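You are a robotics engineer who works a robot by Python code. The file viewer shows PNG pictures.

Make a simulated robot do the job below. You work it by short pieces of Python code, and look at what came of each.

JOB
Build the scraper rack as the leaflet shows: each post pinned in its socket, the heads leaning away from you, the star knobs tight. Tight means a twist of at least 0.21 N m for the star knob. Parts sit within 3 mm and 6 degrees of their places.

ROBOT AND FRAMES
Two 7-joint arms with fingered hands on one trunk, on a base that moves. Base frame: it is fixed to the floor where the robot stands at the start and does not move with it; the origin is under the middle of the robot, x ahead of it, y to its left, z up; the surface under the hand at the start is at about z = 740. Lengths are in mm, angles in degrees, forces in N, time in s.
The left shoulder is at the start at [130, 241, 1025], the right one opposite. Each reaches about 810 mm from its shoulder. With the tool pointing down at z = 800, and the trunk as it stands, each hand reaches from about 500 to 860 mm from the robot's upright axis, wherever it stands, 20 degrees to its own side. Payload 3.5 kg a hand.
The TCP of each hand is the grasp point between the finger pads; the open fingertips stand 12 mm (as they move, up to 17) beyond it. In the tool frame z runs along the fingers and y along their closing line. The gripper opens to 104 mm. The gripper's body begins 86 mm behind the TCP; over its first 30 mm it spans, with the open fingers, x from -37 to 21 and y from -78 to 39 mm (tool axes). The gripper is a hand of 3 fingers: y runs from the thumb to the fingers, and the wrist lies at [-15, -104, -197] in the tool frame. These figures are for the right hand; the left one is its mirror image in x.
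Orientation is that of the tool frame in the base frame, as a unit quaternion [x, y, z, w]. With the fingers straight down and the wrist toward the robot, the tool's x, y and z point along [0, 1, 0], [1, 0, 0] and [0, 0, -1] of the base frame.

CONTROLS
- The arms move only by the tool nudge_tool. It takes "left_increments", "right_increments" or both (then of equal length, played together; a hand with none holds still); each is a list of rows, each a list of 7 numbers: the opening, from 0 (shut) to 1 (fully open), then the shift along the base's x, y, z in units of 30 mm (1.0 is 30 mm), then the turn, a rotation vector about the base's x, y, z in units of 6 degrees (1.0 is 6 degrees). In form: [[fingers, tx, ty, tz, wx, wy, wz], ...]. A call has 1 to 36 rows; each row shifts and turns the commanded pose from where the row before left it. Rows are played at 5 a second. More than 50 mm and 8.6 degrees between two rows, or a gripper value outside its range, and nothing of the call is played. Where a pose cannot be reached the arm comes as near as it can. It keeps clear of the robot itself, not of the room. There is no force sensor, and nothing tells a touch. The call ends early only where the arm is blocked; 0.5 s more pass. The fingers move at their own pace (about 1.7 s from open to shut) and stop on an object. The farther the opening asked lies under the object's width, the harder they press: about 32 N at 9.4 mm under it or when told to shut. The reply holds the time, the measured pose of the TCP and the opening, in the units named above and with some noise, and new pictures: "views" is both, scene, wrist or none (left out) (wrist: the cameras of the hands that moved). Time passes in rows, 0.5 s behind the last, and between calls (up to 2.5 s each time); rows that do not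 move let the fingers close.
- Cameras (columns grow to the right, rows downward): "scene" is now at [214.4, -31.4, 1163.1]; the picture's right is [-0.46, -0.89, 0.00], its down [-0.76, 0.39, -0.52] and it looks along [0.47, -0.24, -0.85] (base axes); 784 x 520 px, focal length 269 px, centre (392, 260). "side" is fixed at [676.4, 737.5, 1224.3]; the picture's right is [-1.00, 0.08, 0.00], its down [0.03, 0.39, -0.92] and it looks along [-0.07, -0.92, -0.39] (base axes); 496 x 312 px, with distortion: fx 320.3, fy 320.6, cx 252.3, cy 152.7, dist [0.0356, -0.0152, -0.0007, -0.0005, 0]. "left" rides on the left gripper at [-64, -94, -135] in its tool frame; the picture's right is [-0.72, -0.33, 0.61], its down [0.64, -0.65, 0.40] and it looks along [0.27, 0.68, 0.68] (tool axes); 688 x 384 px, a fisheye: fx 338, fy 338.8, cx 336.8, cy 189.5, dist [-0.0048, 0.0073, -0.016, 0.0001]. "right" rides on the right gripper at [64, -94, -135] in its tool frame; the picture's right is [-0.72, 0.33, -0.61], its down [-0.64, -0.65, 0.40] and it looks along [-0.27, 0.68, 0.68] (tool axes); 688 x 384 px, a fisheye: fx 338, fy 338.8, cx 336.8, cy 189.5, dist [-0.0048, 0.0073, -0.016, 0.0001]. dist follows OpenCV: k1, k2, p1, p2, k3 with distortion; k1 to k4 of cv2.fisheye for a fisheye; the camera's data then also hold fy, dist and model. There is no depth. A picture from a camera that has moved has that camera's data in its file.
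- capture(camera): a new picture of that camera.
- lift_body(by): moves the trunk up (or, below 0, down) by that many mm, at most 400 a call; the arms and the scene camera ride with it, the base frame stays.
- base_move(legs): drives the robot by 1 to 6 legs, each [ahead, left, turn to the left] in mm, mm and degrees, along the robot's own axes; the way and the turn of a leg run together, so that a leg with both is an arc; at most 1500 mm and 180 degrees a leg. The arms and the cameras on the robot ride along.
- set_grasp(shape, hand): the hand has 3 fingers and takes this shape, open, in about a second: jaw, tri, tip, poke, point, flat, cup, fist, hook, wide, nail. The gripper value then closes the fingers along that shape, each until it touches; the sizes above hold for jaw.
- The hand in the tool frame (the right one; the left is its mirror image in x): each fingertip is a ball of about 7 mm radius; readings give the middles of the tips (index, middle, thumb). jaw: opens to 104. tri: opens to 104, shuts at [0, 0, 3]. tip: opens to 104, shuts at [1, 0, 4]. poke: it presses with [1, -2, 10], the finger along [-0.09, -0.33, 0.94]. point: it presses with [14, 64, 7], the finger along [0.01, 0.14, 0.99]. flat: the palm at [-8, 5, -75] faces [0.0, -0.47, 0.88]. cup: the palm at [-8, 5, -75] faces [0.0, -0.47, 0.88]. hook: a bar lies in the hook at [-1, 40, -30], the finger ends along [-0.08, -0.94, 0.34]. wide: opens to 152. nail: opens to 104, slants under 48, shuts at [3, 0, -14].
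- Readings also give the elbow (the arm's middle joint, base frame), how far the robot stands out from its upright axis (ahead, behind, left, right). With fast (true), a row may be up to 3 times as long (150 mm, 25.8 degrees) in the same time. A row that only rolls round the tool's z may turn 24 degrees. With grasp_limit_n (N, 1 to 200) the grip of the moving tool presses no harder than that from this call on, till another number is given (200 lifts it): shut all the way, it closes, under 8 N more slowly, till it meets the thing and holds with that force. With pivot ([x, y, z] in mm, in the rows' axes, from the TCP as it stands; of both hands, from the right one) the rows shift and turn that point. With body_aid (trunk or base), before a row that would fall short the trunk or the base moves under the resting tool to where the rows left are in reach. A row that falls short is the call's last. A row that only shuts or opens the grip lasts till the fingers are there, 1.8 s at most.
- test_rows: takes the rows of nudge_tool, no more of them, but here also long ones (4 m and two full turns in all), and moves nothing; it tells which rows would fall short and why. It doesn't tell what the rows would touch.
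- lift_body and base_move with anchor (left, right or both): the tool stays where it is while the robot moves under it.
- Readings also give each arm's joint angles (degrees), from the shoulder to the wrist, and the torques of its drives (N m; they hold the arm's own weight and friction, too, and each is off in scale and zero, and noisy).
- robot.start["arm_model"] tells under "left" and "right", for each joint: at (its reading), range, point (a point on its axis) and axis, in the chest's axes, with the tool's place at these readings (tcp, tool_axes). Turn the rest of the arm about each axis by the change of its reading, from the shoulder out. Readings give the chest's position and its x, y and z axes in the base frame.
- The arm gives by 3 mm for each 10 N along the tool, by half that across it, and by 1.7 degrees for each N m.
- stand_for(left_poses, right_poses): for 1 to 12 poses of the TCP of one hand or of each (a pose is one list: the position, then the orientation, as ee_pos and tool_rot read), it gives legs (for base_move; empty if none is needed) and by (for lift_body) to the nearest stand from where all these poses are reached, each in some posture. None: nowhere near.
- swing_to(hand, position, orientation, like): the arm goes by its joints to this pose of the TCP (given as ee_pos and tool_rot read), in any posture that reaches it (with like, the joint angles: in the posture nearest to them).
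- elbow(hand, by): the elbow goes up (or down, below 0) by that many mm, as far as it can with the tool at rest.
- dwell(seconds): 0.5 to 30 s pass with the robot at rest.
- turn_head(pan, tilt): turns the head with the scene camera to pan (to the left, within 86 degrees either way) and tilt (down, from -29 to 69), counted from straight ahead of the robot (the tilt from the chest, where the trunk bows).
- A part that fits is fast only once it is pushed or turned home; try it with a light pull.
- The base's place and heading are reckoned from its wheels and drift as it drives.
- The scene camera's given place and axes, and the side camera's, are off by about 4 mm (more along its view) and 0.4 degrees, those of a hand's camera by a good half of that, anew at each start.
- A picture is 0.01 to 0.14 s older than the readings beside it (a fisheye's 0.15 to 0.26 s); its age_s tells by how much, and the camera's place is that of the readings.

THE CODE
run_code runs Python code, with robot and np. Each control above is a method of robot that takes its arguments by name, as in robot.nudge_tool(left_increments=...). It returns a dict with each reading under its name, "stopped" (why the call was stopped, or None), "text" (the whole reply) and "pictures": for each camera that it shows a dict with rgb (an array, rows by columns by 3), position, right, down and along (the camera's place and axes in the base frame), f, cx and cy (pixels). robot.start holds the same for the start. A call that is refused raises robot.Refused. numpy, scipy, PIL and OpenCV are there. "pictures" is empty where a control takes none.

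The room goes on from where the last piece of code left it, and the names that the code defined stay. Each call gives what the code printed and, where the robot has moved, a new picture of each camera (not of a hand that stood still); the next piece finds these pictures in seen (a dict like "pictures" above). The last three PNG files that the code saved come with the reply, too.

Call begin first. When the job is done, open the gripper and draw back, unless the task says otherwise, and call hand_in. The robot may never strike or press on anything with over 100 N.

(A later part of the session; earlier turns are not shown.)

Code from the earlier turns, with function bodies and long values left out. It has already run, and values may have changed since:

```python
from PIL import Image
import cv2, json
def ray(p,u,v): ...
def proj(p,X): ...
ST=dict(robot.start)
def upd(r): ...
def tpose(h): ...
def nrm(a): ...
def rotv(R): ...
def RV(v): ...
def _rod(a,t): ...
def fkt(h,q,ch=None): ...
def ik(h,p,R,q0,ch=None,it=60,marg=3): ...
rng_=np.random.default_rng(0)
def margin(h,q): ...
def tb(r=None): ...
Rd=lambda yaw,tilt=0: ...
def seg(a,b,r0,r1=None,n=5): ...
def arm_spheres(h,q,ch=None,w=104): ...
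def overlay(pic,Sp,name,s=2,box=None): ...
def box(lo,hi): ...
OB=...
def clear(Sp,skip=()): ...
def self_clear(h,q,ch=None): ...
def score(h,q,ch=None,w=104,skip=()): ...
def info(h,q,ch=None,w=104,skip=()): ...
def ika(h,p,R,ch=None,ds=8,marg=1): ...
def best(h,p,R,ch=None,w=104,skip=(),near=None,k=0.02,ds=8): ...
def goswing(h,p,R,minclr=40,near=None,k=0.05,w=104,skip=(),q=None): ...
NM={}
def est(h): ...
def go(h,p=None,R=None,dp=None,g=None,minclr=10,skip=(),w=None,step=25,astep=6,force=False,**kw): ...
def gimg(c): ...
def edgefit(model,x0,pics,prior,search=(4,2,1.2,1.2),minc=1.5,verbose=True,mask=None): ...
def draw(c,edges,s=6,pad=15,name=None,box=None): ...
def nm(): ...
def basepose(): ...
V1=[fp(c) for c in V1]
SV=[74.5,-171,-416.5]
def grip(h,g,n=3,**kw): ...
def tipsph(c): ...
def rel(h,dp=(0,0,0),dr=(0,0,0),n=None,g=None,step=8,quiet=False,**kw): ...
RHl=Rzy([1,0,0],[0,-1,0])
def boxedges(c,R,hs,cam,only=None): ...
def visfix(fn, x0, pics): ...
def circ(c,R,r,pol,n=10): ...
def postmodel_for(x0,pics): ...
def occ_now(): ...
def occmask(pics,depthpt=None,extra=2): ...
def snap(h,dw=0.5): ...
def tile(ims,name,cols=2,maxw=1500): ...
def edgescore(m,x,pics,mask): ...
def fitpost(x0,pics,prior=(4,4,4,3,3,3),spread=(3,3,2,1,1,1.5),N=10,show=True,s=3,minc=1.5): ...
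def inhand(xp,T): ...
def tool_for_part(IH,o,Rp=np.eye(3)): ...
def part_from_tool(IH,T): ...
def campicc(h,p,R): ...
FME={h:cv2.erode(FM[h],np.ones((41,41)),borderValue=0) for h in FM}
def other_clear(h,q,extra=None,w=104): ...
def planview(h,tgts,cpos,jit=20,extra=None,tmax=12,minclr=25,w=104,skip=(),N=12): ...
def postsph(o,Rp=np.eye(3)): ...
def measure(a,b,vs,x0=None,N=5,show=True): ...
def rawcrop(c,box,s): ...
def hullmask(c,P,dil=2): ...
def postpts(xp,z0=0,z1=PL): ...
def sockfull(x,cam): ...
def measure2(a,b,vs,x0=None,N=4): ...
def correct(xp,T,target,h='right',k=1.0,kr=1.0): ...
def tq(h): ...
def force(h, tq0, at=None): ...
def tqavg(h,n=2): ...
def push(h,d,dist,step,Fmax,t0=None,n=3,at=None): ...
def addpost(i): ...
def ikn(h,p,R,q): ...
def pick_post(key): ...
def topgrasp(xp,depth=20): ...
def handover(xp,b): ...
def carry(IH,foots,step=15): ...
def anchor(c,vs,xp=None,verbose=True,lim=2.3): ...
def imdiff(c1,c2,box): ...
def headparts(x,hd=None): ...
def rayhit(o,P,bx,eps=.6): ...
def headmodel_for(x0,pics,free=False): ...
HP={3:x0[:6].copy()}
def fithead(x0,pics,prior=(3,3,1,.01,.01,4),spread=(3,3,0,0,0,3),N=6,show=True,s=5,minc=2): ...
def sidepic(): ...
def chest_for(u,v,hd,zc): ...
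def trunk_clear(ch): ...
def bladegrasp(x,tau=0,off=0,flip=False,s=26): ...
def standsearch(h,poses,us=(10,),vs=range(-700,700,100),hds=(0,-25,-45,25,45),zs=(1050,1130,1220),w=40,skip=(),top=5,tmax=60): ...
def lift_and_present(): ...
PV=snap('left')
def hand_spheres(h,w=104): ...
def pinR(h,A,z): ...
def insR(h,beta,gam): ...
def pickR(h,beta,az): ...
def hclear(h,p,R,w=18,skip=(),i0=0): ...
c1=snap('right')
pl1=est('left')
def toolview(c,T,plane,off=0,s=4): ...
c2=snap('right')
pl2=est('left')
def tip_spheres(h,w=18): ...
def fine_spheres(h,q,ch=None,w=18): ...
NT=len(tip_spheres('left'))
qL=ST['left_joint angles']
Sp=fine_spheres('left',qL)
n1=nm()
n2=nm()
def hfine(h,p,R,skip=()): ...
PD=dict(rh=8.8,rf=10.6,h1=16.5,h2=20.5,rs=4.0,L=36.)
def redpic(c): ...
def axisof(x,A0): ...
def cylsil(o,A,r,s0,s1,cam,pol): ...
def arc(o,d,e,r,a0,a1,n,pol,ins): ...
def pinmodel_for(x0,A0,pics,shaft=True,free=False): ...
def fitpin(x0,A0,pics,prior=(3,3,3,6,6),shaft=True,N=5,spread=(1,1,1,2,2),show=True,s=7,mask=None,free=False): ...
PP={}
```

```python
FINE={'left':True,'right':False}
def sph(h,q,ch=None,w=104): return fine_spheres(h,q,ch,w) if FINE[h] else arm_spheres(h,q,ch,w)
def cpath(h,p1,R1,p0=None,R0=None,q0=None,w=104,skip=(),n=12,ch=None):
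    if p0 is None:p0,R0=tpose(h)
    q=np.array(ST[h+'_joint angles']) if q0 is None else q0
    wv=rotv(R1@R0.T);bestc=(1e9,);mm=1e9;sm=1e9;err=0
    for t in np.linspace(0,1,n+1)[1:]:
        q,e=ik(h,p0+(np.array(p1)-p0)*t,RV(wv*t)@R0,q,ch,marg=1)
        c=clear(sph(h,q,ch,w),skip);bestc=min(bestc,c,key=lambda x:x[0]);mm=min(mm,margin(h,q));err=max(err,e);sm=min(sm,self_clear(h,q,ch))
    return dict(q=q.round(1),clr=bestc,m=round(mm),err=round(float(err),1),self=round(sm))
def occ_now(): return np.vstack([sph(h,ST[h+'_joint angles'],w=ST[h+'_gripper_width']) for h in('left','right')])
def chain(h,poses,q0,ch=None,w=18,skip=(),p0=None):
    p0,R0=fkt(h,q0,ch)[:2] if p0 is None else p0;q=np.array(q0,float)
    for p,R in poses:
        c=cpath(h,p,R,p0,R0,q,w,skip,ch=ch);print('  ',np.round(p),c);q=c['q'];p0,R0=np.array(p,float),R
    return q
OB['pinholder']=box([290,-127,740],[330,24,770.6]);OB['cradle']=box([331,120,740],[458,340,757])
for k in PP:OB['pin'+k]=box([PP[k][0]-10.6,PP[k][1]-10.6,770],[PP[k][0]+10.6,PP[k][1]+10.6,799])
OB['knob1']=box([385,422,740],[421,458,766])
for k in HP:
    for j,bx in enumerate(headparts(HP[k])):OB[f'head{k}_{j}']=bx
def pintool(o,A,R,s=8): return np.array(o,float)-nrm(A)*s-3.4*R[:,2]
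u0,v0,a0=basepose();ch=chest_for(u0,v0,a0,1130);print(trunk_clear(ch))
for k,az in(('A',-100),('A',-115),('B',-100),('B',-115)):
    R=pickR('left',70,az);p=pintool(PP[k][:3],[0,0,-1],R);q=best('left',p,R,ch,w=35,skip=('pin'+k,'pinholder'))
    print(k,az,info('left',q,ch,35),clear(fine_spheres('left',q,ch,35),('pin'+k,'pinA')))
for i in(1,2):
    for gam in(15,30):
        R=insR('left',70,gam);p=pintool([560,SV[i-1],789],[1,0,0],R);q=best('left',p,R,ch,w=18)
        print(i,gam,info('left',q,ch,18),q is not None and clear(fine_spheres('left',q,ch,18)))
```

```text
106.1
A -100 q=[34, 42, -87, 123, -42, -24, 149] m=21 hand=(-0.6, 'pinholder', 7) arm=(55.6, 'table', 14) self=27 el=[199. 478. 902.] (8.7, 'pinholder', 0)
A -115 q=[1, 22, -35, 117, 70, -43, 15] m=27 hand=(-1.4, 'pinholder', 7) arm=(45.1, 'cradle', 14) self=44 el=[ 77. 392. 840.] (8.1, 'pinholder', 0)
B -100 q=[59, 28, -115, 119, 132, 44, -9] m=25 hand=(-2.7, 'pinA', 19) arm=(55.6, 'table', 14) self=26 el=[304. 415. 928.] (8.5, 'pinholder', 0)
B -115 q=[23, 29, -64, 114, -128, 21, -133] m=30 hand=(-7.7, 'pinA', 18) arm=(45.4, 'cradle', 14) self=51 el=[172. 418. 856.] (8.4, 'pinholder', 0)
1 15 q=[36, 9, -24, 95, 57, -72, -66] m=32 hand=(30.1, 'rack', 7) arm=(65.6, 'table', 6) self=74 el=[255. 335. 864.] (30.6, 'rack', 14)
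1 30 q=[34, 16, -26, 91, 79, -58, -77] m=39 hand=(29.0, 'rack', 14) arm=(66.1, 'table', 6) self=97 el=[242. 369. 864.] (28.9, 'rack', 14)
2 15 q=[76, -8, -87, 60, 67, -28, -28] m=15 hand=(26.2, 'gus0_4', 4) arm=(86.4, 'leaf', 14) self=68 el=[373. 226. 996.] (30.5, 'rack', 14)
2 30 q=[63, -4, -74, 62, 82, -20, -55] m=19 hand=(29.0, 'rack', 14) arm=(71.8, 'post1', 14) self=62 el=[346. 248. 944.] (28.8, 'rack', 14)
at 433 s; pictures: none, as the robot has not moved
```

```python
go('right',[480,-200,1210],Rd(10),minclr=25)
Rp=pickR('left',70,-108)
q=best('left',[400,200,1000],Rp,w=35,near=np.array([30,30,-50,115,80,-40,0]),k=.1);print(info('left',q))
go('left',[450,170,1000],RHl,w=18,minclr=25,astep=5)
r=goswing('left',[400,200,1000],Rp,q=q,minclr=40,w=35)
if r is not None:
    r=upd(robot.lift_body(by=-100));tb(r)
```

```text
r at [ 479.7 -200.4 1210.5] err [-0.3 -0.4  0.5] [-0.1  0.1 -0.1] w 38.2 q [114, 62, -73, 116, 85, -89, 45] clr (135.0, 'stud1', 11)
q=[16, 62, -28, 116, 123, -36, 7] m=28 hand=(167.1, 'post1', 0) arm=(243.5, 'knob1', 14) self=171 el=[ 119.  555. 1078.]
l at [ 448.8  171.  1000.7] err [-1.2  1.   0.7] [ 0.2 -0.3 -0.1] w 17.2 q [14, 52, -52, 134, -50, -26, -5] clr (71.1, 'table', 78)
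q=[16, 62, -28, 116, 123, -36, 7] m=28 hand=(184.3, 'post1', 4) arm=(246.5, 'knob1', 14) self=171 el=[ 118.  555. 1081.] path (97.9, 'cradle', 14)
l p [400.4 200.2 900. ] z [-0.286, -0.894, -0.346] y [0.952, -0.306, 0.003] w 17.2 q [5, 53, -9, 122, 110, -46, 15] el [104. 532. 937.]
r p [ 478.3 -201.1 1111.2] z [0.0, 0.0, -1.0] y [0.985, 0.172, 0.0] w 38.2 q [96, 58, -42, 122, 80, -105, 47] el [ 287. -432. 1132.]
base [16. 54.] 0.6 chest [  84.   53. 1131.] t 445.4
at 445 s; pictures: scene, right, left, side
```

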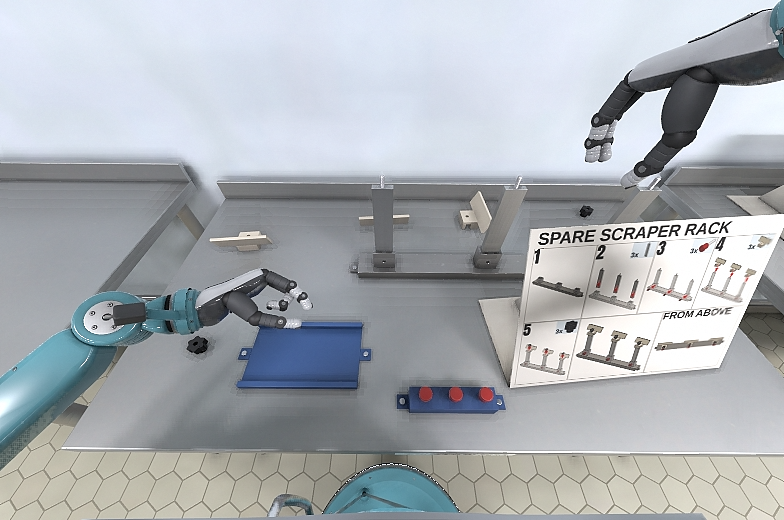

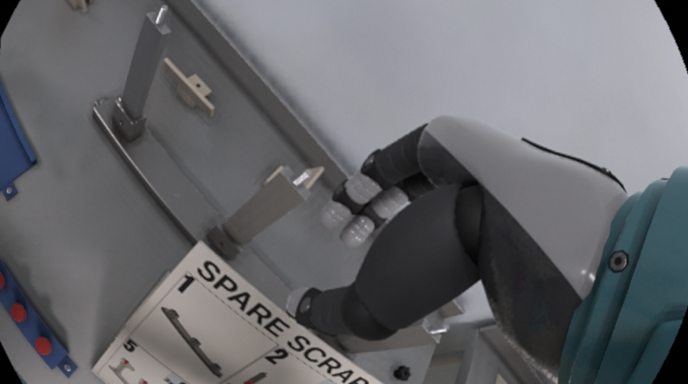

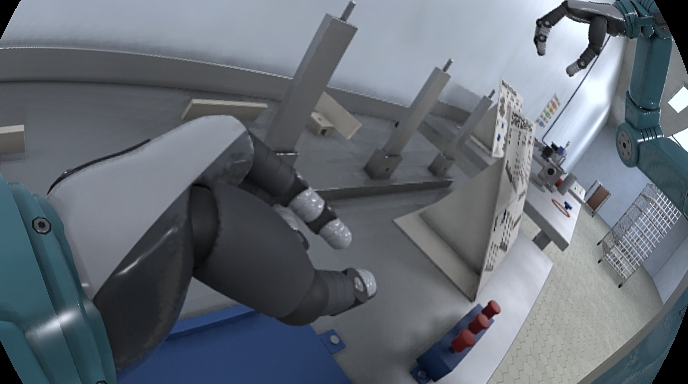

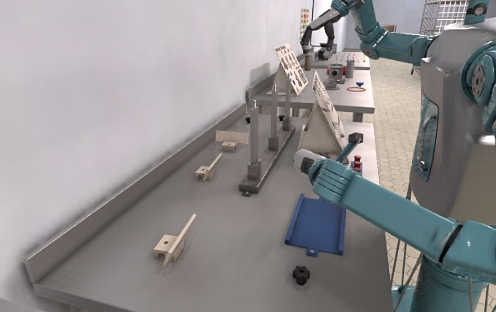

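```python
def pin_approach(h,k,Rp,back=22):
    pg=pintool(PP[k][:3],[0,0,-1],Rp)
    go(h,pg-Rp[:,2]*60+[0,0,20],Rp,g=38/104,w=38,minclr=15,step=20)
    go(h,pg-Rp[:,2]*back,Rp,w=38,minclr=4,skip=('pin'+k,),step=8)
    a=snap(h)
    x,_=fitpin(np.r_[PP[k][:3],0,0],[0,0,-1],[a],prior=(3,3,.05,.1,.1),shaft=False,N=3,spread=(1,1,0,0,0))
    print('seen-stored',x[:3]-PP[k][:3]);return a,x
a,x=pin_approach('left','A',Rp)
```

```text
l at [326.3  54.7 826.7] err [-2.  -0.9 -1.1] [0.  0.1 0. ] w 36.6 q [1, 36, -33, 127, 69, -33, 29] clr (46.8, 'pinA', 0)
l at [318.6  22.7 796. ] err [1.3 1.  1.2] [0.1 0.  0. ] w 36.6 q [1, 30, -38, 122, 66, -31, 26] clr (15.9, 'pinholder', 14)
[160, 160, 160]
fit [310.3   -2.38 778.08   0.    -0.  ] sd [0.07 0.12 0.05 0.1  0.1 ] n 27 med 0.29
seen-stored [ 0.34 -1.36 -0.03]
at 450 s; pictures: scene, left, side, p0053.png
```

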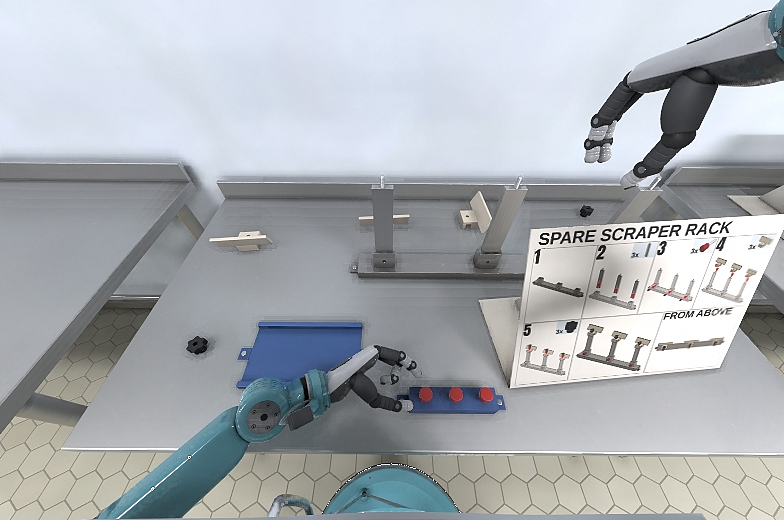

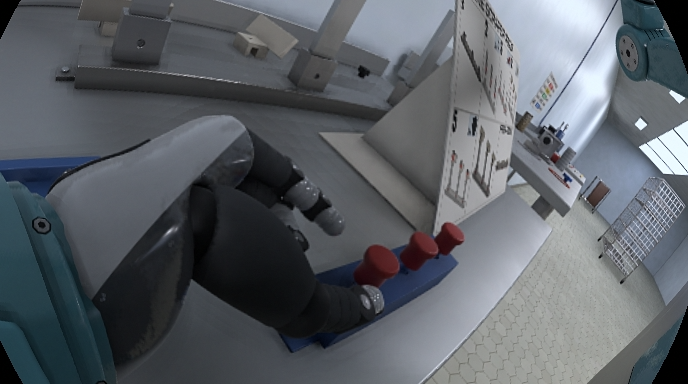

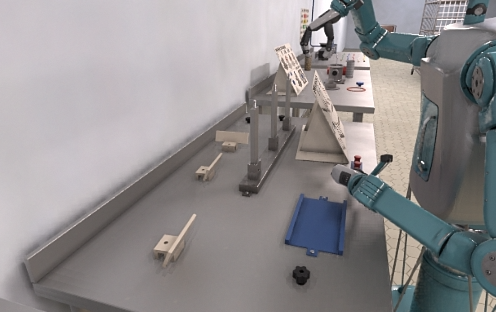

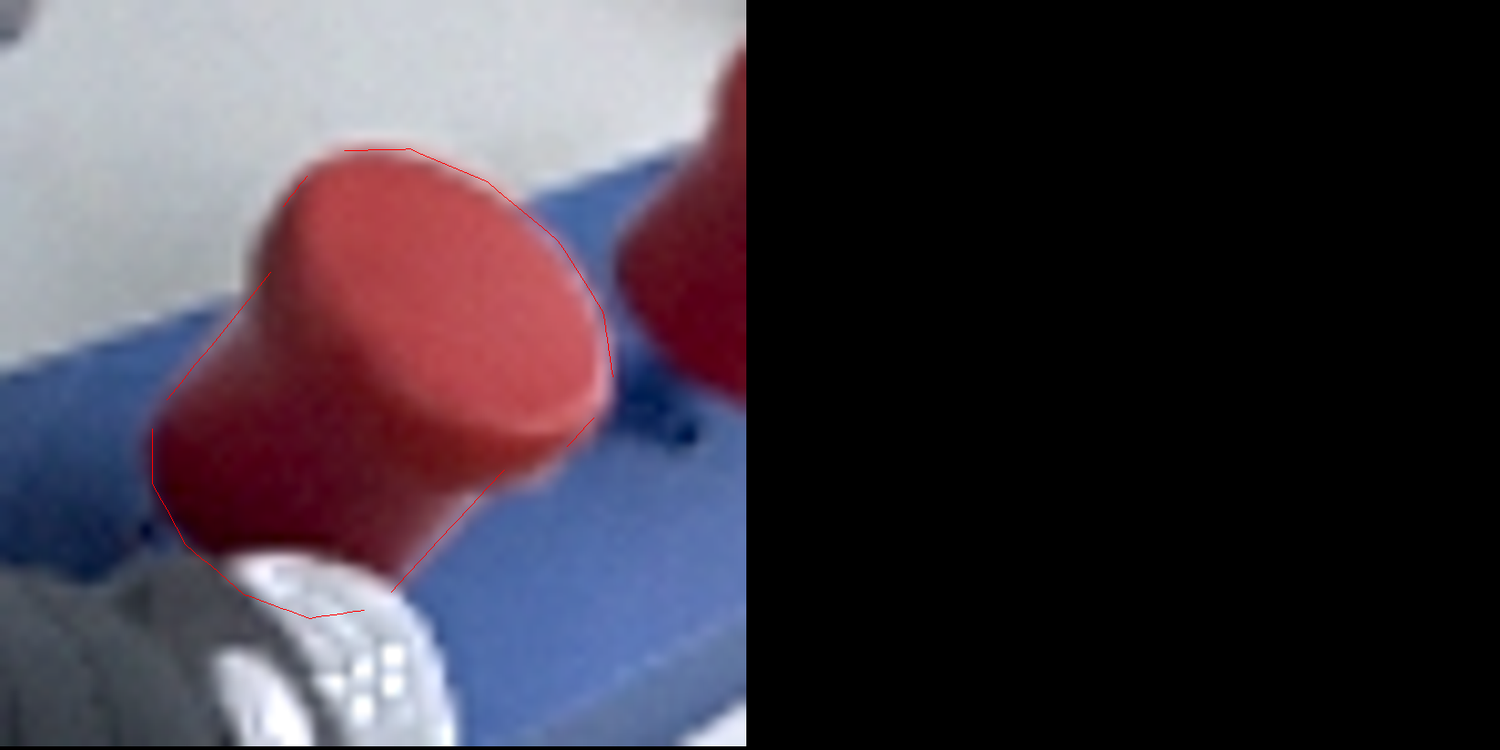

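```python
def pin_grasp(h,k,Rp,a,x,F=7):
    o=(x[:3]+PP[k][:3])/2;pg=o+[0,0,8]-Rp@[-0.3 if h=='left' else .3,-0.55,3.6]
    rel(h,pg-a['T'][0],rotv(Rp@a['T'][1].T),step=4)
    grip(h,26/104,n=2);a=snap(h);tp=tipsph(a);print((tp[0]+tp[2])[:3]/2,o+[0,0,8])
    grip(h,0,n=3,grasp_limit_n=F);a=snap(h,1.0);print(a['w'],a['tips']);return a
a=pin_grasp('left','A',Rp,a,x)
```

```text
l at [311.3   2.1 785.8] w 36.6 tq [1.82, -0.02, 1.02, 5.88, 0.31, 0.49, 0.08]
l width 25.5 tips [[-0.4, 19.9, 3.7], [9.3, -3.6, -47.5], [-0.3, -20.0, 2.4]] None
[310.57  -0.58 785.86] [310.13  -1.7  786.09]
l width 15.0 tips [[-0.3, 13.1, 4.2], [8.9, -2.7, -54.1], [0.6, -15.0, 2.8]] None
15.0 [[ -0.3  13.1   4.2]
 [  8.7  -1.  -59.2]
 [  0.6 -15.    2.8]]
at 456 s; pictures: scene, left, side
```

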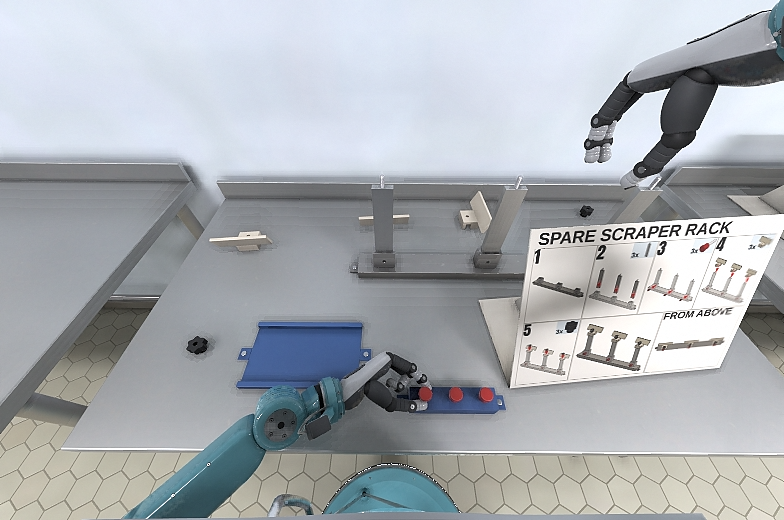

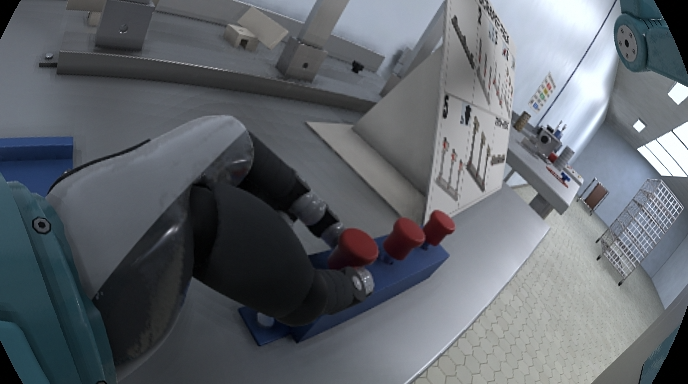

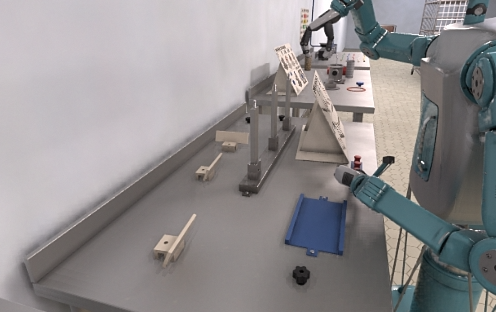

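```python
a0=a;t0_=tq('left')
push('left',[0,0,1],12,4,5,t0_,n=2);rel('left',[0,0,38],step=5)
a=snap('left');print(a['w'],a['tips'])
sc=snap('scene',0)
tile([rawcrop(a0,(300,200,400,310),6),rawcrop(a,(300,200,400,310),6)],nm())
```

```text
4.0 [311.    0.8 790.2] F [ 0.5 -0.4 -0.2] w 15.0
8.0 [311.9   0.1 794.5] F [ 0.8 -0.6 -0.2] w 15.0
12.0 [311.8   0.  798.3] F [ 0.7 -1.7 -0.6] w 15.0
l at [311.2   0.9 835.9] w 15.0 tq [2.17, -0.31, 0.63, 6.13, 0.4, 0.7, 0.05]
15.0 [[ -0.3  13.1   4.2]
 [  8.7  -1.  -59.2]
 [  0.6 -15.    2.8]]
at 461 s; pictures: scene, left, side, p0054.png
```

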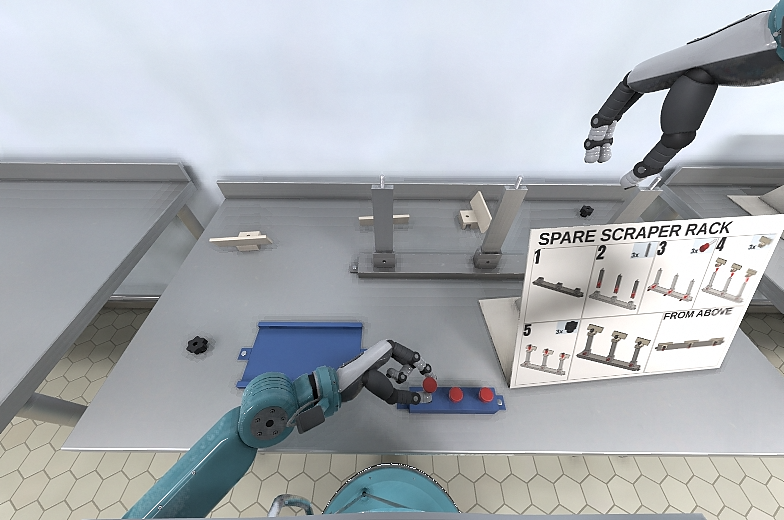

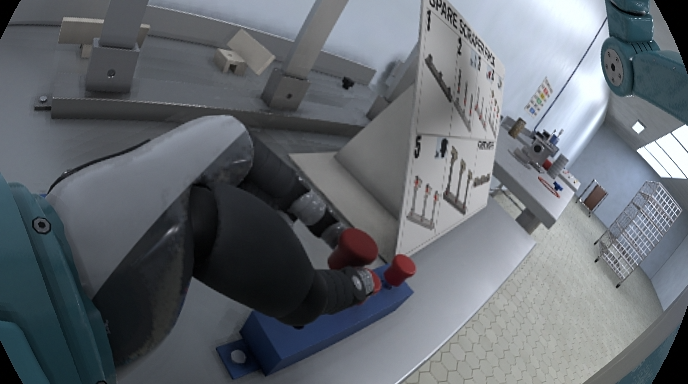

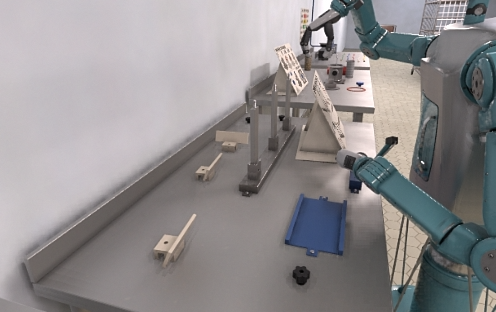

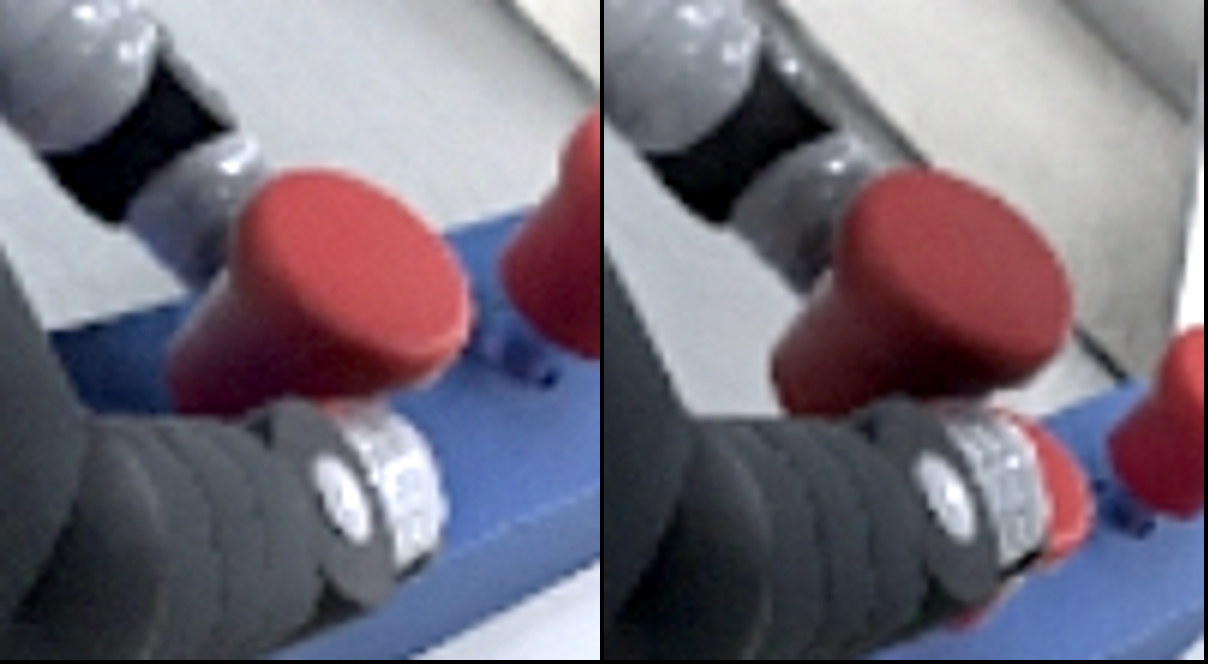

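```python
del OB['pinA']
def pin_inhand(o,A,T): return (np.array(o)-T[0])@T[1],nrm(A)@T[1]
def pin_world(IP,T): return T[0]+T[1]@IP[0],T[1]@IP[1]
def tool_for_pin(IP,o,R):
    A=R@IP[1];ax=np.cross(A,[1,0,0]);Rn=RV(np.degrees(np.arcsin(np.linalg.norm(ax)))*nrm(ax+1e-9))@R
    return np.array(o,float)-Rn@IP[0],Rn
IP=pin_inhand((x[:3]+PP['A'][:3])/2,[0,0,-1],a0['T']);print(IP)
Ri=insR('left',70,25);ZH=788.8
p1,R1=tool_for_pin(IP,[545,74.5,ZH],Ri)
q=chain('left',[([400,70,870],Rp),([500,74,850],R1),(p1,R1)],ST['left_joint angles'],skip=('pinB',))
go('left',[400,70,870],Rp,w=18,step=20,minclr=5);go('left',[500,74,850],R1,w=18,astep=5,minclr=20);go('left',p1,R1,w=18,step=10,minclr=15)
a=snap('left');print(a['w'],a['tips'])
tg=[[545,74.5,ZH],[600,74.5,ZH]];exl=sph('left',ST['left_joint angles'],w=18)
vr1=planview('right',tg,[570,-70,840],jit=15,extra=exl,tmax=25,w=38,minclr=25)
```

```text
(array([ 6.88, -0.2 ,  6.67]), array([ 0.94, -0.  ,  0.33]))
   [400  70 870] {'q': array([ 14.3,  32.6, -27.5, 122.6,  75.4, -43.7,  34. ]), 'clr': (60.0, 'pinholder', 14), 'm': 16, 'err': 0.0, 'self': 36}
   [500  74 850] {'q': array([ 42.1,  31.8, -42.3, 109.9,  75.1, -49.9, -50.6]), 'clr': (87.6, 'cradle', 14), 'm': 23, 'err': 0.0, 'self': 124}
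   [536.  76. 792.] {'q': array([ 41.9,  27. , -43.2,  94.1,  82.4, -47.1, -67.1]), 'clr': (35.7, 'table', 14), 'm': 35, 'err': 0.1, 'self': 139}
l at [399.9  69.6 869.2] err [-0.1 -0.4 -0.8] [ 0.1  0.  -0.1] w 14.0 q [14, 32, -27, 123, 75, -44, 34] clr (49.0, 'pinB', 0)
l at [501.2  73.9 850.3] err [ 1.2 -0.1  0.3] [0.2 0.1 0.2] w 13.0 q [42, 32, -42, 110, 74, -50, -50] clr (87.3, 'cradle', 14)
l at [535.3  74.4 791.6] err [-0.9 -1.6 -0.9] [ 0.3 -0.1  0.2] w 13.7 q [42, 27, -44, 95, 82, -47, -66] clr (35.7, 'table', 14)
13.7 [[ -0.3  13.1   4.2]
 [  8.7  -1.  -59.2]
 [  1.3 -15.    3.2]]
no view 3
at 470 s; pictures: scene, left, side
```

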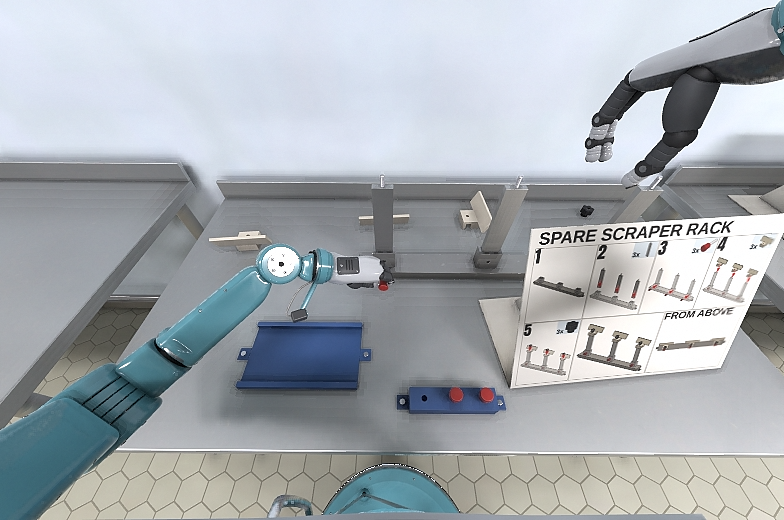

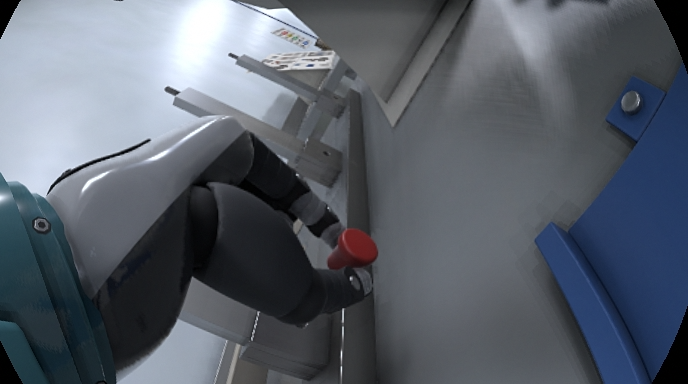

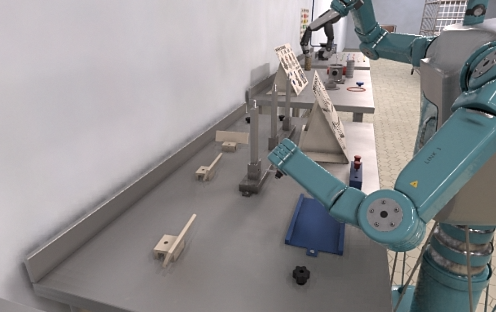

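```python
import inspect, time
import types
s=''
for k,v in list(globals().items()):
    if isinstance(v,types.FunctionType):
        try:s+=k+str(inspect.signature(v))+'; '
        except: pass
print(s)
print(list(seen.keys()) if 'seen' in globals() else None)
from PIL import Image
r=robot.capture(camera='scene'); Image.fromarray(r['pictures']['scene']['rgb']).resize((1568,1040)).save(nm())
r=robot.capture(camera='side'); Image.fromarray(r['pictures']['side']['rgb']).resize((1488,936)).save(nm())
```

```text
crop(p, box, s, name); camR(p); ray(p, u, v); proj(p, X); onz(p, u, v, z); tri(obs); cropg(p, box, s, name, step=20, marks=None); rv(a, ang); fk_chest(h, q); upd(r); chest(); fk(h, q=None, ch=None); pose(h); brief(r); least_squares(fun, x0, jac='2-point', bounds=(-inf, inf), method='trf', ftol=1e-08, xtol=1e-08, gtol=1e-08, x_scale=None, loss='linear', f_scale=1.0, diff_step=None, tr_solver=None, tr_options=None, jac_sparsity=None, max_nfev=None, verbose=0, args=(), kwargs=None, callback=None, workers=None); b2t(p); t2b(p); tpose(h); tchest(); tpic(p); nrm(a); Rzy(z, y); rotv(R); RV(v); _rod(a, t); fkt(h, q, ch=None); ik(h, p, R, q0, ch=None, it=60, marg=3); iks(h, p, R, ch=None, n=25); margin(h, q); mkrows(p0, R0, p1, R1, g, step=25, astep=6, n=None); tb(r=None); swing(h, p, R, like=None); cam_in_tool(h, pic, r); tool_for_cam(h, cpos, along, up_tool_hint); move(h, p=None, R=None, g=None, step=25, astep=6, views='none', dp=None, test=False, **kw); cap(c, settle=0); rect(pic, o, ex, ey, w, h, s, name=None); Rd(yaw, tilt=0); seg(a, b, r0, r1=None, n=5); hand_spheres(h, w=104); arm_spheres(h, q, ch=None, w=104); overlay(pic, Sp, name, s=2, box=None); box(lo, hi); leaf_boxes(); clear(Sp, skip=()); self_clear(h, q, ch=None); score(h, q, ch=None, w=104, skip=()); best(h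, p, R, ch=None, w=104, skip=(), near=None, k=0.02, ds=8); info(h, q, ch=None, w=104, skip=()); jpath(h, q1, q0=None, w=104, skip=()); _ang(a, u, v); _dec(R, a1, a2, a3); ika(h, p, R, ch=None, ds=8, marg=1); goswing(h, p, R, minclr=40, near=None, k=0.05, w=104, skip=(), q=None); campic(h, p, R); freemask(h); vis(h, p, R); cpath(h, p1, R1, p0=None, R0=None, q0=None, w=104, skip=(), n=12, ch=None); planviews(h, N=9); snap(h, dw=0.5); gray(im); m(x, ci); adj(c, d); unpack(x); res(x, sp=0.8, sa=0.1); adji(c, k); res2(x, sp=1.5, sa=0.3); GN(f, x, it=6, nrob=0); res3(x); fuse(c); est(h); go(h, p=None, R=None, dp=None, g=None, minclr=10, skip=(), w=None, step=25, astep=6, force=False, **kw); top(pic, u0, v0, z, half=40, s=8, name=None, hv=None, step=10, gain=None); grid(im, x0, sx, y0, sy, s, step, name=None, gain=None); front(pic, u, v0, z0, hv=40, hz=40, s=8, name=None, step=10, gain=None); sidev(pic, u0, v, z0, hu=40, hz=40, s=8, name=None, step=10, gain=None); tile(ims, name, cols=2, maxw=1500); map_coordinates(input, coordinates, output=None, order=3, mode='constant', cval=0.0, prefilter=True); gimg(c); edgefit(model, x0, pics, prior, search=(4, 2, 1.2, 1.2), minc=1.5, verbose=True, mask=None); rectedges(c, R, hx, hy, pol); sockmodel(x, ci=0); draw(c, edges, s=6, pad=15, name=None, box=None); nm(); leafmodel(x, ci=0); reloc(meas, canon, dyaw); f(x0, A0, pics, shaft=True, free=False); fp(c); onv(p, u, v, vv); onu(p, u, v, uu); basepose(); drive(u, v, hd=None, **kw); postflat(x, ci=0); fm(pics); grip(h, g, n=3, **kw); tipsph(c); rel(h, dp=(0, 0, 0), dr=(0, 0, 0), n=None, g=None, step=8, quiet=False, **kw); enh(c, box, s, step=20); boxedges(c, R, hs, cam, only=None); visfix(fn, x0, pics); circ(c, R, r, pol, n=10); postmodel_for(x0, pics); occ_now(); occmask(pics, depthpt=None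, extra=2); _snap0(h, dw=0.5); fitpost(x0, pics, prior=(4, 4, 4, 3, 3, 3), spread=(3, 3, 2, 1, 1, 1.5), N=10, show=True, s=3, minc=1.5); topgrasp(xp, depth=20); edgescore(m, x, pics, mask); inhand(xp, T); tool_for_part(IH, o, Rp=array([[1., 0., 0.],
       [0., 1., 0.],
       [0., 0., 1.]])); part_from_tool(IH, T); campicc(h, p, R); other_clear(h, q, extra=None, w=104); planview(h, tgts, cpos, jit=20, extra=None, tmax=12, minclr=25, w=104, skip=(), N=12); postsph(o, Rp=array([[1., 0., 0.],
       [0., 1., 0.],
       [0., 0., 1.]])); measure(a, b, vs, x0=None, N=5, show=True); rawcrop(c, box, s); hullmask(c, P, dil=2); postpts(xp, z0=0, z1=219.6); sockfull(x, cam); anchor(c, vs, xp=None, verbose=True, lim=2.3); measure2(a, b, vs, x0=None, N=4); correct(xp, T, target, h='right', k=1.0, kr=1.0); tq(h); force(h, tq0, at=None); tqavg(h, n=2); push(h, d, dist, step, Fmax, t0=None, n=3, at=None); addpost(i); ikn(h, p, R, q); pick_post(key); lift_and_present(); handover(xp, b); carry(IH, foots, step=15); imdiff(c1, c2, box); headparts(x, hd=None); rayhit(o, P, bx, eps=0.6); headmodel_for(x0, pics, free=False); fithead(x0, pics, prior=(3, 3, 1, 0.01, 0.01, 4), spread=(3, 3, 0, 0, 0, 3), N=6, show=True, s=5, minc=2); sidepic(); chest_for(u, v, hd, zc); trunk_clear(ch); bladegrasp(x, tau=0, off=0, flip=False, s=26); standsearch(h, poses, us=(10,), vs=range(-700, 700, 100), hds=(0, -25, -45, 25, 45), zs=(1050, 1130, 1220), w=40, skip=(), top=5, tmax=60); pinR(h, A, z); insR(h, beta, gam); pickR(h, beta, az); hclear(h, p, R, w=18, skip=(), i0=0); toolview(c, T, plane, off=0, s=4); tip_spheres(h, w=18); _hs0(h, w=104); _as0(h, q, ch=None, w=104); fine_spheres(h, q, ch=None, w=18); hfine(h, p, R, skip=()); redpic(c); axisof(x, A0); cylsil(o, A, r, s0, s1, cam, pol); arc(o, d, e, r, a0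, a1, n, pol, ins); pinmodel_for(x0, A0, pics, shaft=True, free=False); fitpin(x0, A0, pics, prior=(3, 3, 3, 6, 6), shaft=True, N=5, spread=(1, 1, 1, 2, 2), show=True, s=7, mask=None, free=False); sph(h, q, ch=None, w=104); chain(h, poses, q0, ch=None, w=18, skip=(), p0=None); pintool(o, A, R, s=8); pin_approach(h, k, Rp, back=22); pin_grasp(h, k, Rp, a, x, F=7); pin_inhand(o, A, T); pin_world(IP, T); tool_for_pin(IP, o, R); 
['scene', 'right', 'left', 'side']
at 470 s; pictures: p0055.png, p0056.png
```

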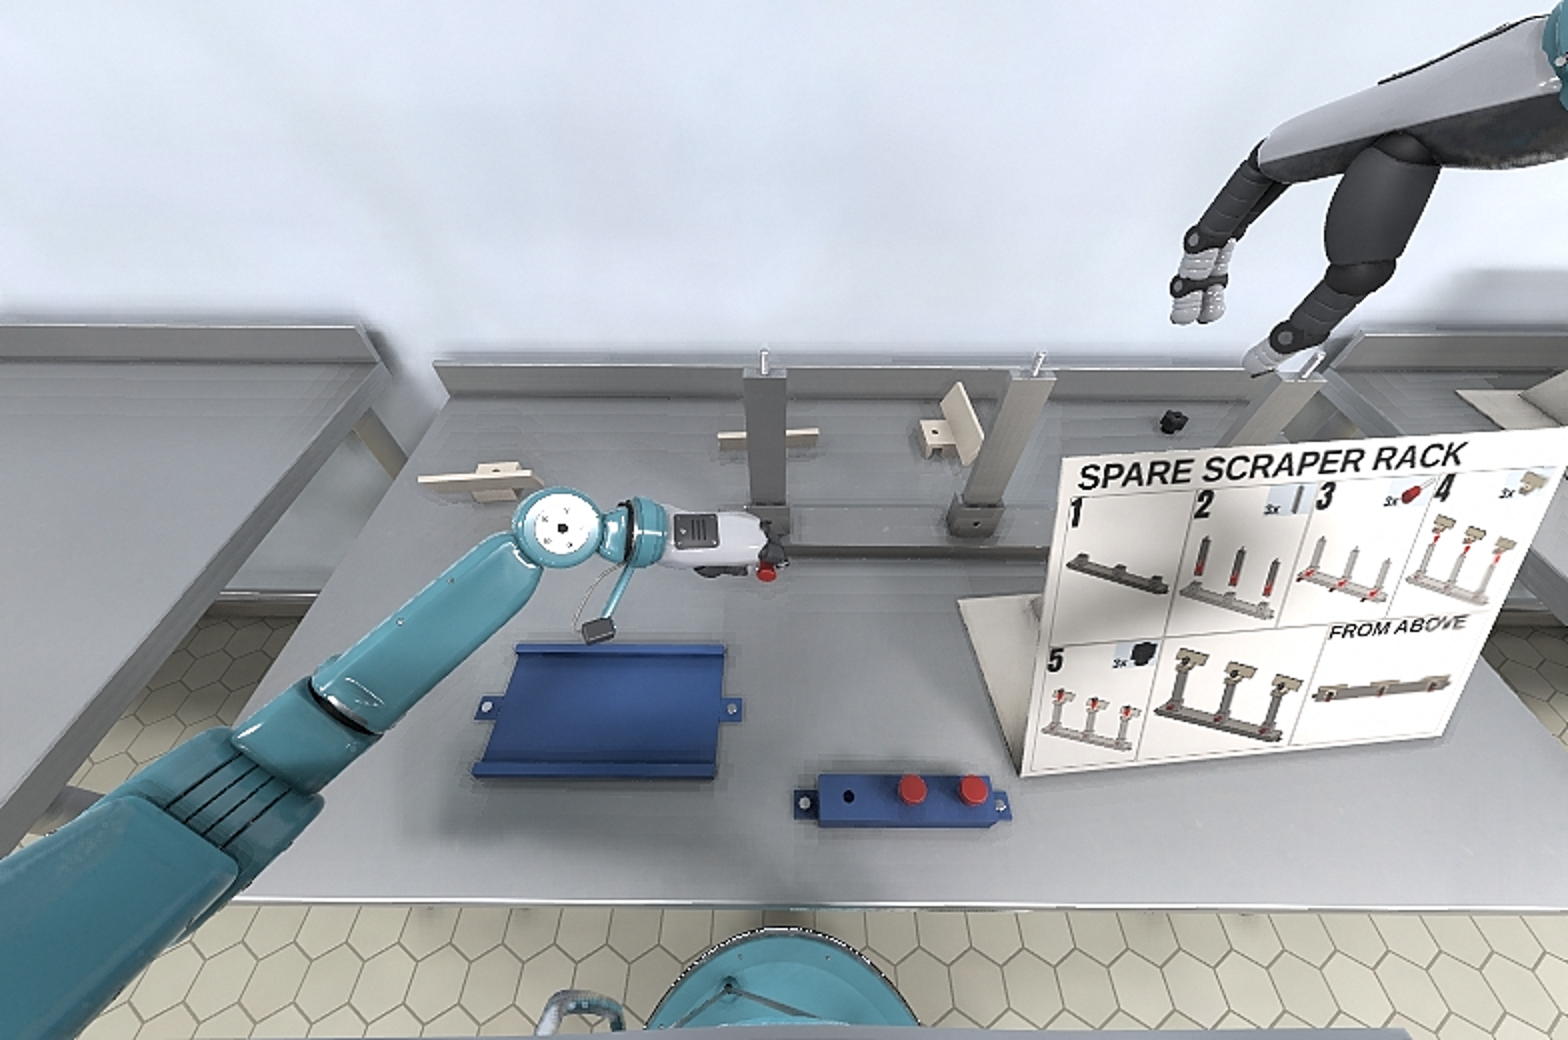

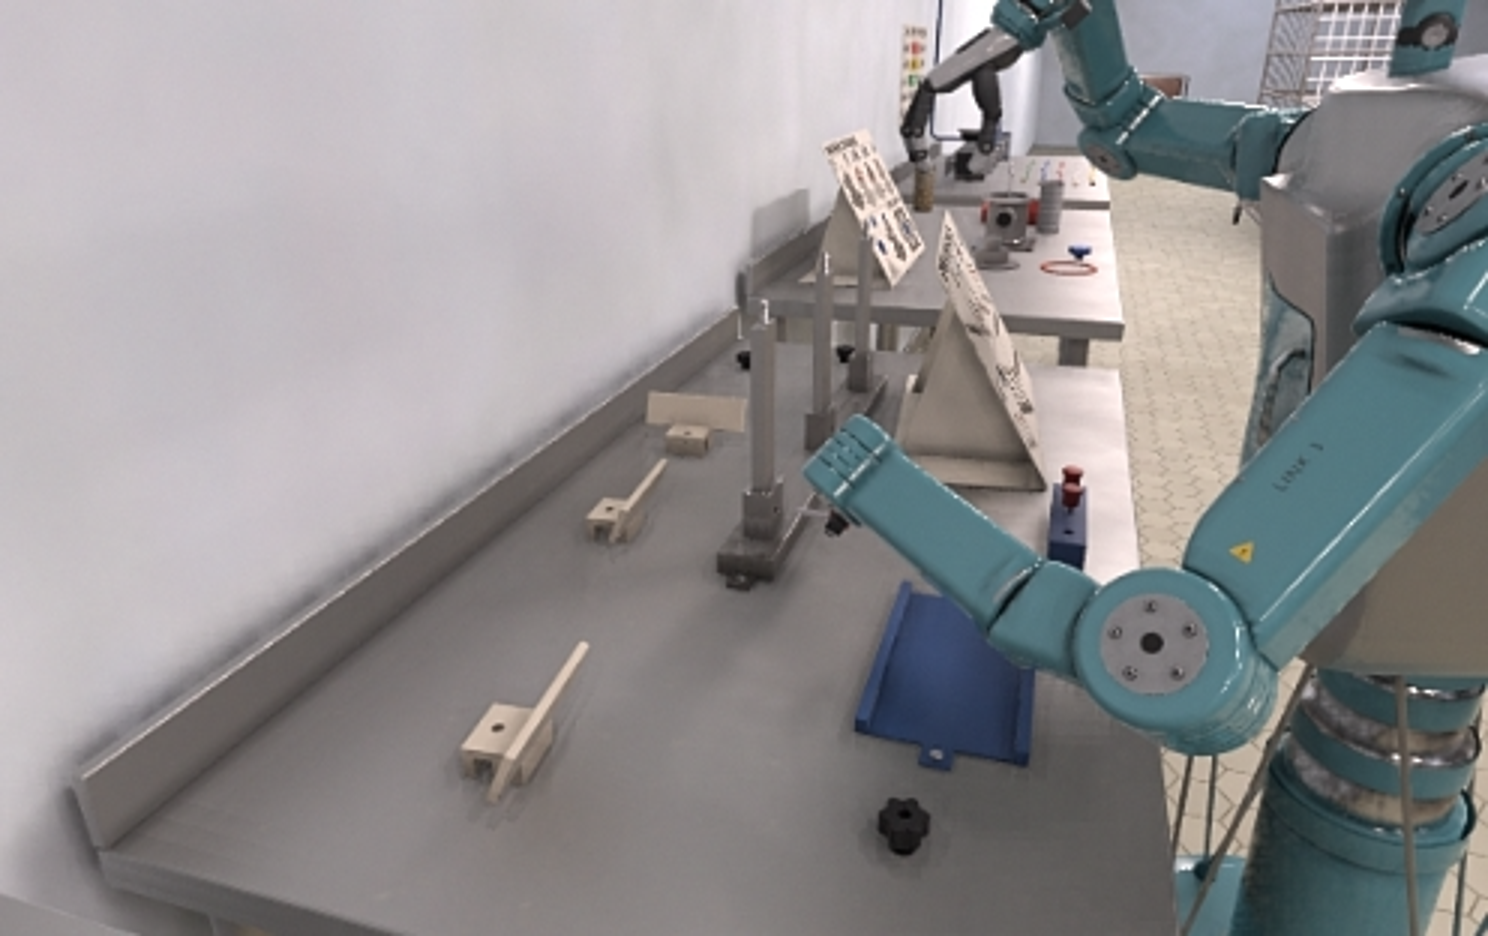

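```python
print(OB['post1'],OB['leaf'] if len(str(OB['leaf']))<600 else 'leaf long')
print(FME['right'].shape,FME['right'].mean())
```

```text
(array([615. ,  74.5, 902. ]), array([[1., 0., 0.],
       [0., 1., 0.],
       [0., 0., 1.]]), array([ 7., 20., 86.])) (array([ 430.25, -364.03,  874.89]), array([[ 0.1 , -0.5 ,  0.86],
       [-1.  , -0.05,  0.08],
       [ 0.  , -0.86, -0.5 ]]), array([213., 152.,   3.]))
(384, 688) 0.39858133478682173
at 470 s; pictures: none, as the robot has not moved
```

```python
def segsph(o,P,S):
    d=P-o;L=np.linalg.norm(d);d=d/L;t=np.clip((S[:,:3]-o)@d,0,L-4)
    return (np.linalg.norm(S[:,:3]-(o+t[:,None]*d),axis=1)-S[:,3]).min()
def seeable(o,tgts,S=None,skip=()):
    for P in tgts:
        if S is not None and segsph(o,P,S)<0:return False
        for k,bx in OB.items():
            if any(k.startswith(s) for s in skip):continue
            if rayhit(o,P,bx):return False
    return True
FPIX={h:np.argwhere(cv2.erode(FME[h].astype(np.uint8),np.ones((41,41),np.uint8),borderValue=0)>0) for h in('left','right')}
def camlook(h,cp,tc):
    v,u=FPIX[h][rng_.integers(len(FPIX[h]))];d0=ray(campicc(h,np.zeros(3),np.eye(3)),u,v);d=nrm(tc-cp)
    ax=np.cross(d0,d);R=_rod(d,rng_.uniform(0,2*np.pi))@_rod(nrm(ax),np.arctan2(np.linalg.norm(ax),d0@d))
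    return cp-R@NM[h][0],R
def findviews(h,tgts,cost,dmin=110,dmax=330,other=None,tmax=40,minclr=22,w=38,ch=None,skipsee=(),skip=(),nmax=12,minm=6):
    tgts=np.atleast_2d(np.array(tgts,float));tc=tgts.mean(0);t0=time.time();C=[]
    for i in range(4000):
        cp=tc+nrm(rng_.normal(size=3))*rng_.uniform(dmin,dmax)
        if cp[2]>765:C.append((cost(cp),cp))
    C.sort(key=lambda t:t[0]);out=[];n=0
    for cs,cp in C:
        if time.time()-t0>tmax or len(out)>=nmax:break
        S1=np.array([[*cp,20]])
        if clear(S1,skip)[0]<minclr or not seeable(cp,tgts,other,skipsee):continue
        n+=1;bq=None
        for k in range(40):
            p,R=camlook(h,cp,tc)
            H=hand_spheres(h,w);H[:,:3]=H[:,:3]@R.T+p
            if clear(H,skip)[0]<minclr:continue
            if other is not None and (np.linalg.norm(H[:,None,:3]-other[None,:,:3],axis=2)-H[:,None,3]-other[None,:,3]).min()<minclr:continue
            uv=proj(campicc(h,p,R),tgts).round().astype(int)
            if uv.min()<0 or uv[:,0].max()>687 or uv[:,1].max()>383 or not FME[h][uv[:,1],uv[:,0]].all():continue
            for q in ika(h,p,R,ch,ds=15,marg=minm):
                if q[1]>100:continue
                A=arm_spheres(h,q,ch,w)
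                if clear(A[29:],skip)[0]<minclr or self_clear(h,q,ch)<15:continue
                if other is not None and (np.linalg.norm(A[:,None,:3]-other[None,:,:3],axis=2)-A[:,None,3]-other[None,:,3]).min()<minclr:continue
                s=score(h,q,ch,w,skip)
                if bq is None or s>bq[0]:bq=(s,p,R,q)
        if bq is not None:out.append((cs,cp,*bq[1:]));print(len(out)-1,round(cs),'cam',cp.round(),'tcp',bq[1].round(),'z',bq[2][:,2].round(2),info(h,bq[3],ch,w,skip))
    print('tried',n);return out
exl=sph('left',ST['left_joint angles'],w=14)
tg=np.array([[552,74.5,788.8],[580,74.5,788.8],[599.5,74.5,788.8]])
def cost_side(cp,tc=np.array([580,74.5,788.8])):
    d=cp-tc;D=np.linalg.norm(d);el=np.degrees(np.arcsin(d[2]/D));az=np.degrees(np.arctan2(-d[0],abs(d[1])))
    return D*.5+abs(el-15)*1.5+abs(az-25)*1.0
VS=findviews('right',tg,cost_side,other=exl,tmax=45)
```

```text
0 125 cam [463.  82. 824.] tcp [578. -52. 812.] z [ 0.48 -0.54 -0.69] q=[47, 10, -71, 93, 137, 102, -117] m=13 hand=(30.5, 'rack', 14) arm=(29.8, 'leaf', 9) self=75 el=[ 292. -210.  887.]
1 133 cam [445. 103. 838.] tcp [572. -17. 870.] z [ 0.73 -0.48 -0.48] q=[44, 8, -73, 95, 116, 96, -113] m=19 hand=(47.5, 'post1', 4) arm=(26.8, 'pinC', 9) self=64 el=[ 276. -203.  875.]
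tried 238
at 470 s; pictures: none, as the robot has not moved
```

```python
def cost2(cp,tc=np.array([580,74.5,788.8])):
    d=cp-tc;D=np.linalg.norm(d);el=np.degrees(np.arcsin(d[2]/D));az=np.degrees(np.arctan2(-d[0],-d[1]))
    return D*.4+abs(el-45)*1.5+abs(az-25)*1.0+rng_.uniform(0,60)
VS2=findviews('right',tg,cost2,other=exl,tmax=50,dmin=140,dmax=380)
```

```text
0 117 cam [565. -55. 960.] tcp [693.  -1. 850.] z [ 0.3  -0.13 -0.94] q=[108, 15, -121, 63, 117, -28, -40] m=26 hand=(39.3, 'post1', 21) arm=(37.8, 'stud2', 13) self=125 el=[ 406. -236. 1144.]
1 129 cam [507. -43. 975.] tcp [648. -48. 867.] z [ 0.25 -0.29 -0.92] q=[114, 24, -121, 89, 65, -40, 26] m=26 hand=(45.4, 'post1', 6) arm=(40.8, 'leaf', 12) self=148 el=[ 391. -285. 1174.]
2 130 cam [ 538.  -17. 1012.] tcp [669. -27. 893.] z [ 0.17 -0.36 -0.92] q=[114, 16, -116, 74, 84, -47, 6] m=31 hand=(37.1, 'post1', 21) arm=(78.0, 'leaf', 11) self=125 el=[ 401. -243. 1177.]
3 134 cam [560.   9. 989.] tcp [502. -19. 824.] z [-0.01  0.45 -0.89] q=[116, 16, -124, 100, -84, 69, -15] m=23 hand=(38.2, 'post1', 27) arm=(57.2, 'leaf', 12) self=125 el=[ 399. -244. 1186.]
4 139 cam [ 535. -107.  966.] tcp [540.  69. 947.] z [ 0.31  0.69 -0.66] q=[111, 29, -118, 84, 2, 48, 29] m=29 hand=(33.3, 'stud2', 26) arm=(34.0, 'stud2', 14) self=161 el=[ 384. -308. 1160.]
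5 139 cam [ 510. -103.  975.] tcp [513.  21. 848.] z [ 0.64  0.62 -0.45] q=[107, 34, -117, 117, 69, -41, -121] m=27 hand=(24.2, 'leaf', 27) arm=(32.0, 'leaf', 13) self=158 el=[ 375. -330. 1141.]
6 140 cam [612. -27. 949.] tcp [463.  -2. 855.] z [-0.54  0.75 -0.38] q=[115, 14, -139, 74, -21, 74, -78] m=8 hand=(23.7, 'post2', 26) arm=(24.9, 'post2', 14) self=122 el=[ 402. -237. 1177.]
7 147 cam [477. -57. 939.] tcp [430.  55. 809.] z [ 0.3   0.86 -0.42] q=[98, 34, -115, 121, 66, -40, -148] m=23 hand=(25.6, 'table', 4) arm=(41.8, 'leaf', 13) self=139 el=[ 372. -332. 1097.]
8 147 cam [566.   3. 949.] tcp [652. -40. 800.] z [-0.16 -0.04 -0.99] q=[112, 11, -137, 71, 94, -32, 50] m=10 hand=(27.6, 'rack', 14) arm=(24.6, 'leaf', 11) self=117 el=[ 406. -224. 1164.]
9 147 cam [ 535.    2. 1017.] tcp [440.  82. 891.] z [ 0.13  0.61 -0.78] q=[116, 14, -113, 97, -52, 64, 21] m=34 hand=(70.1, 'post1', 27) arm=(100.3, 'leaf', 11) self=118 el=[ 400. -231. 1193.]
10 149 cam [580. -31. 981.] tcp [695.   1. 851.] z [ 0.14 -0.21 -0.97] q=[105, 8, -116, 50, 116, -42, -36] m=31 hand=(46.2, 'head2_1', 7) arm=(45.6, 'leaf', 10) self=110 el=[ 410. -202. 1132.]
11 153 cam [ 512. -137. 1046.] tcp [516.  17. 958.] z [ 0.66  0.62 -0.43] q=[115, 43, -107, 118, 102, -39, -128] m=26 hand=(27.5, 'leaf', 27) arm=(79.3, 'leaf', 14) self=165 el=[ 343. -371. 1175.]
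tried 66
at 470 s; pictures: none, as the robot has not moved
```

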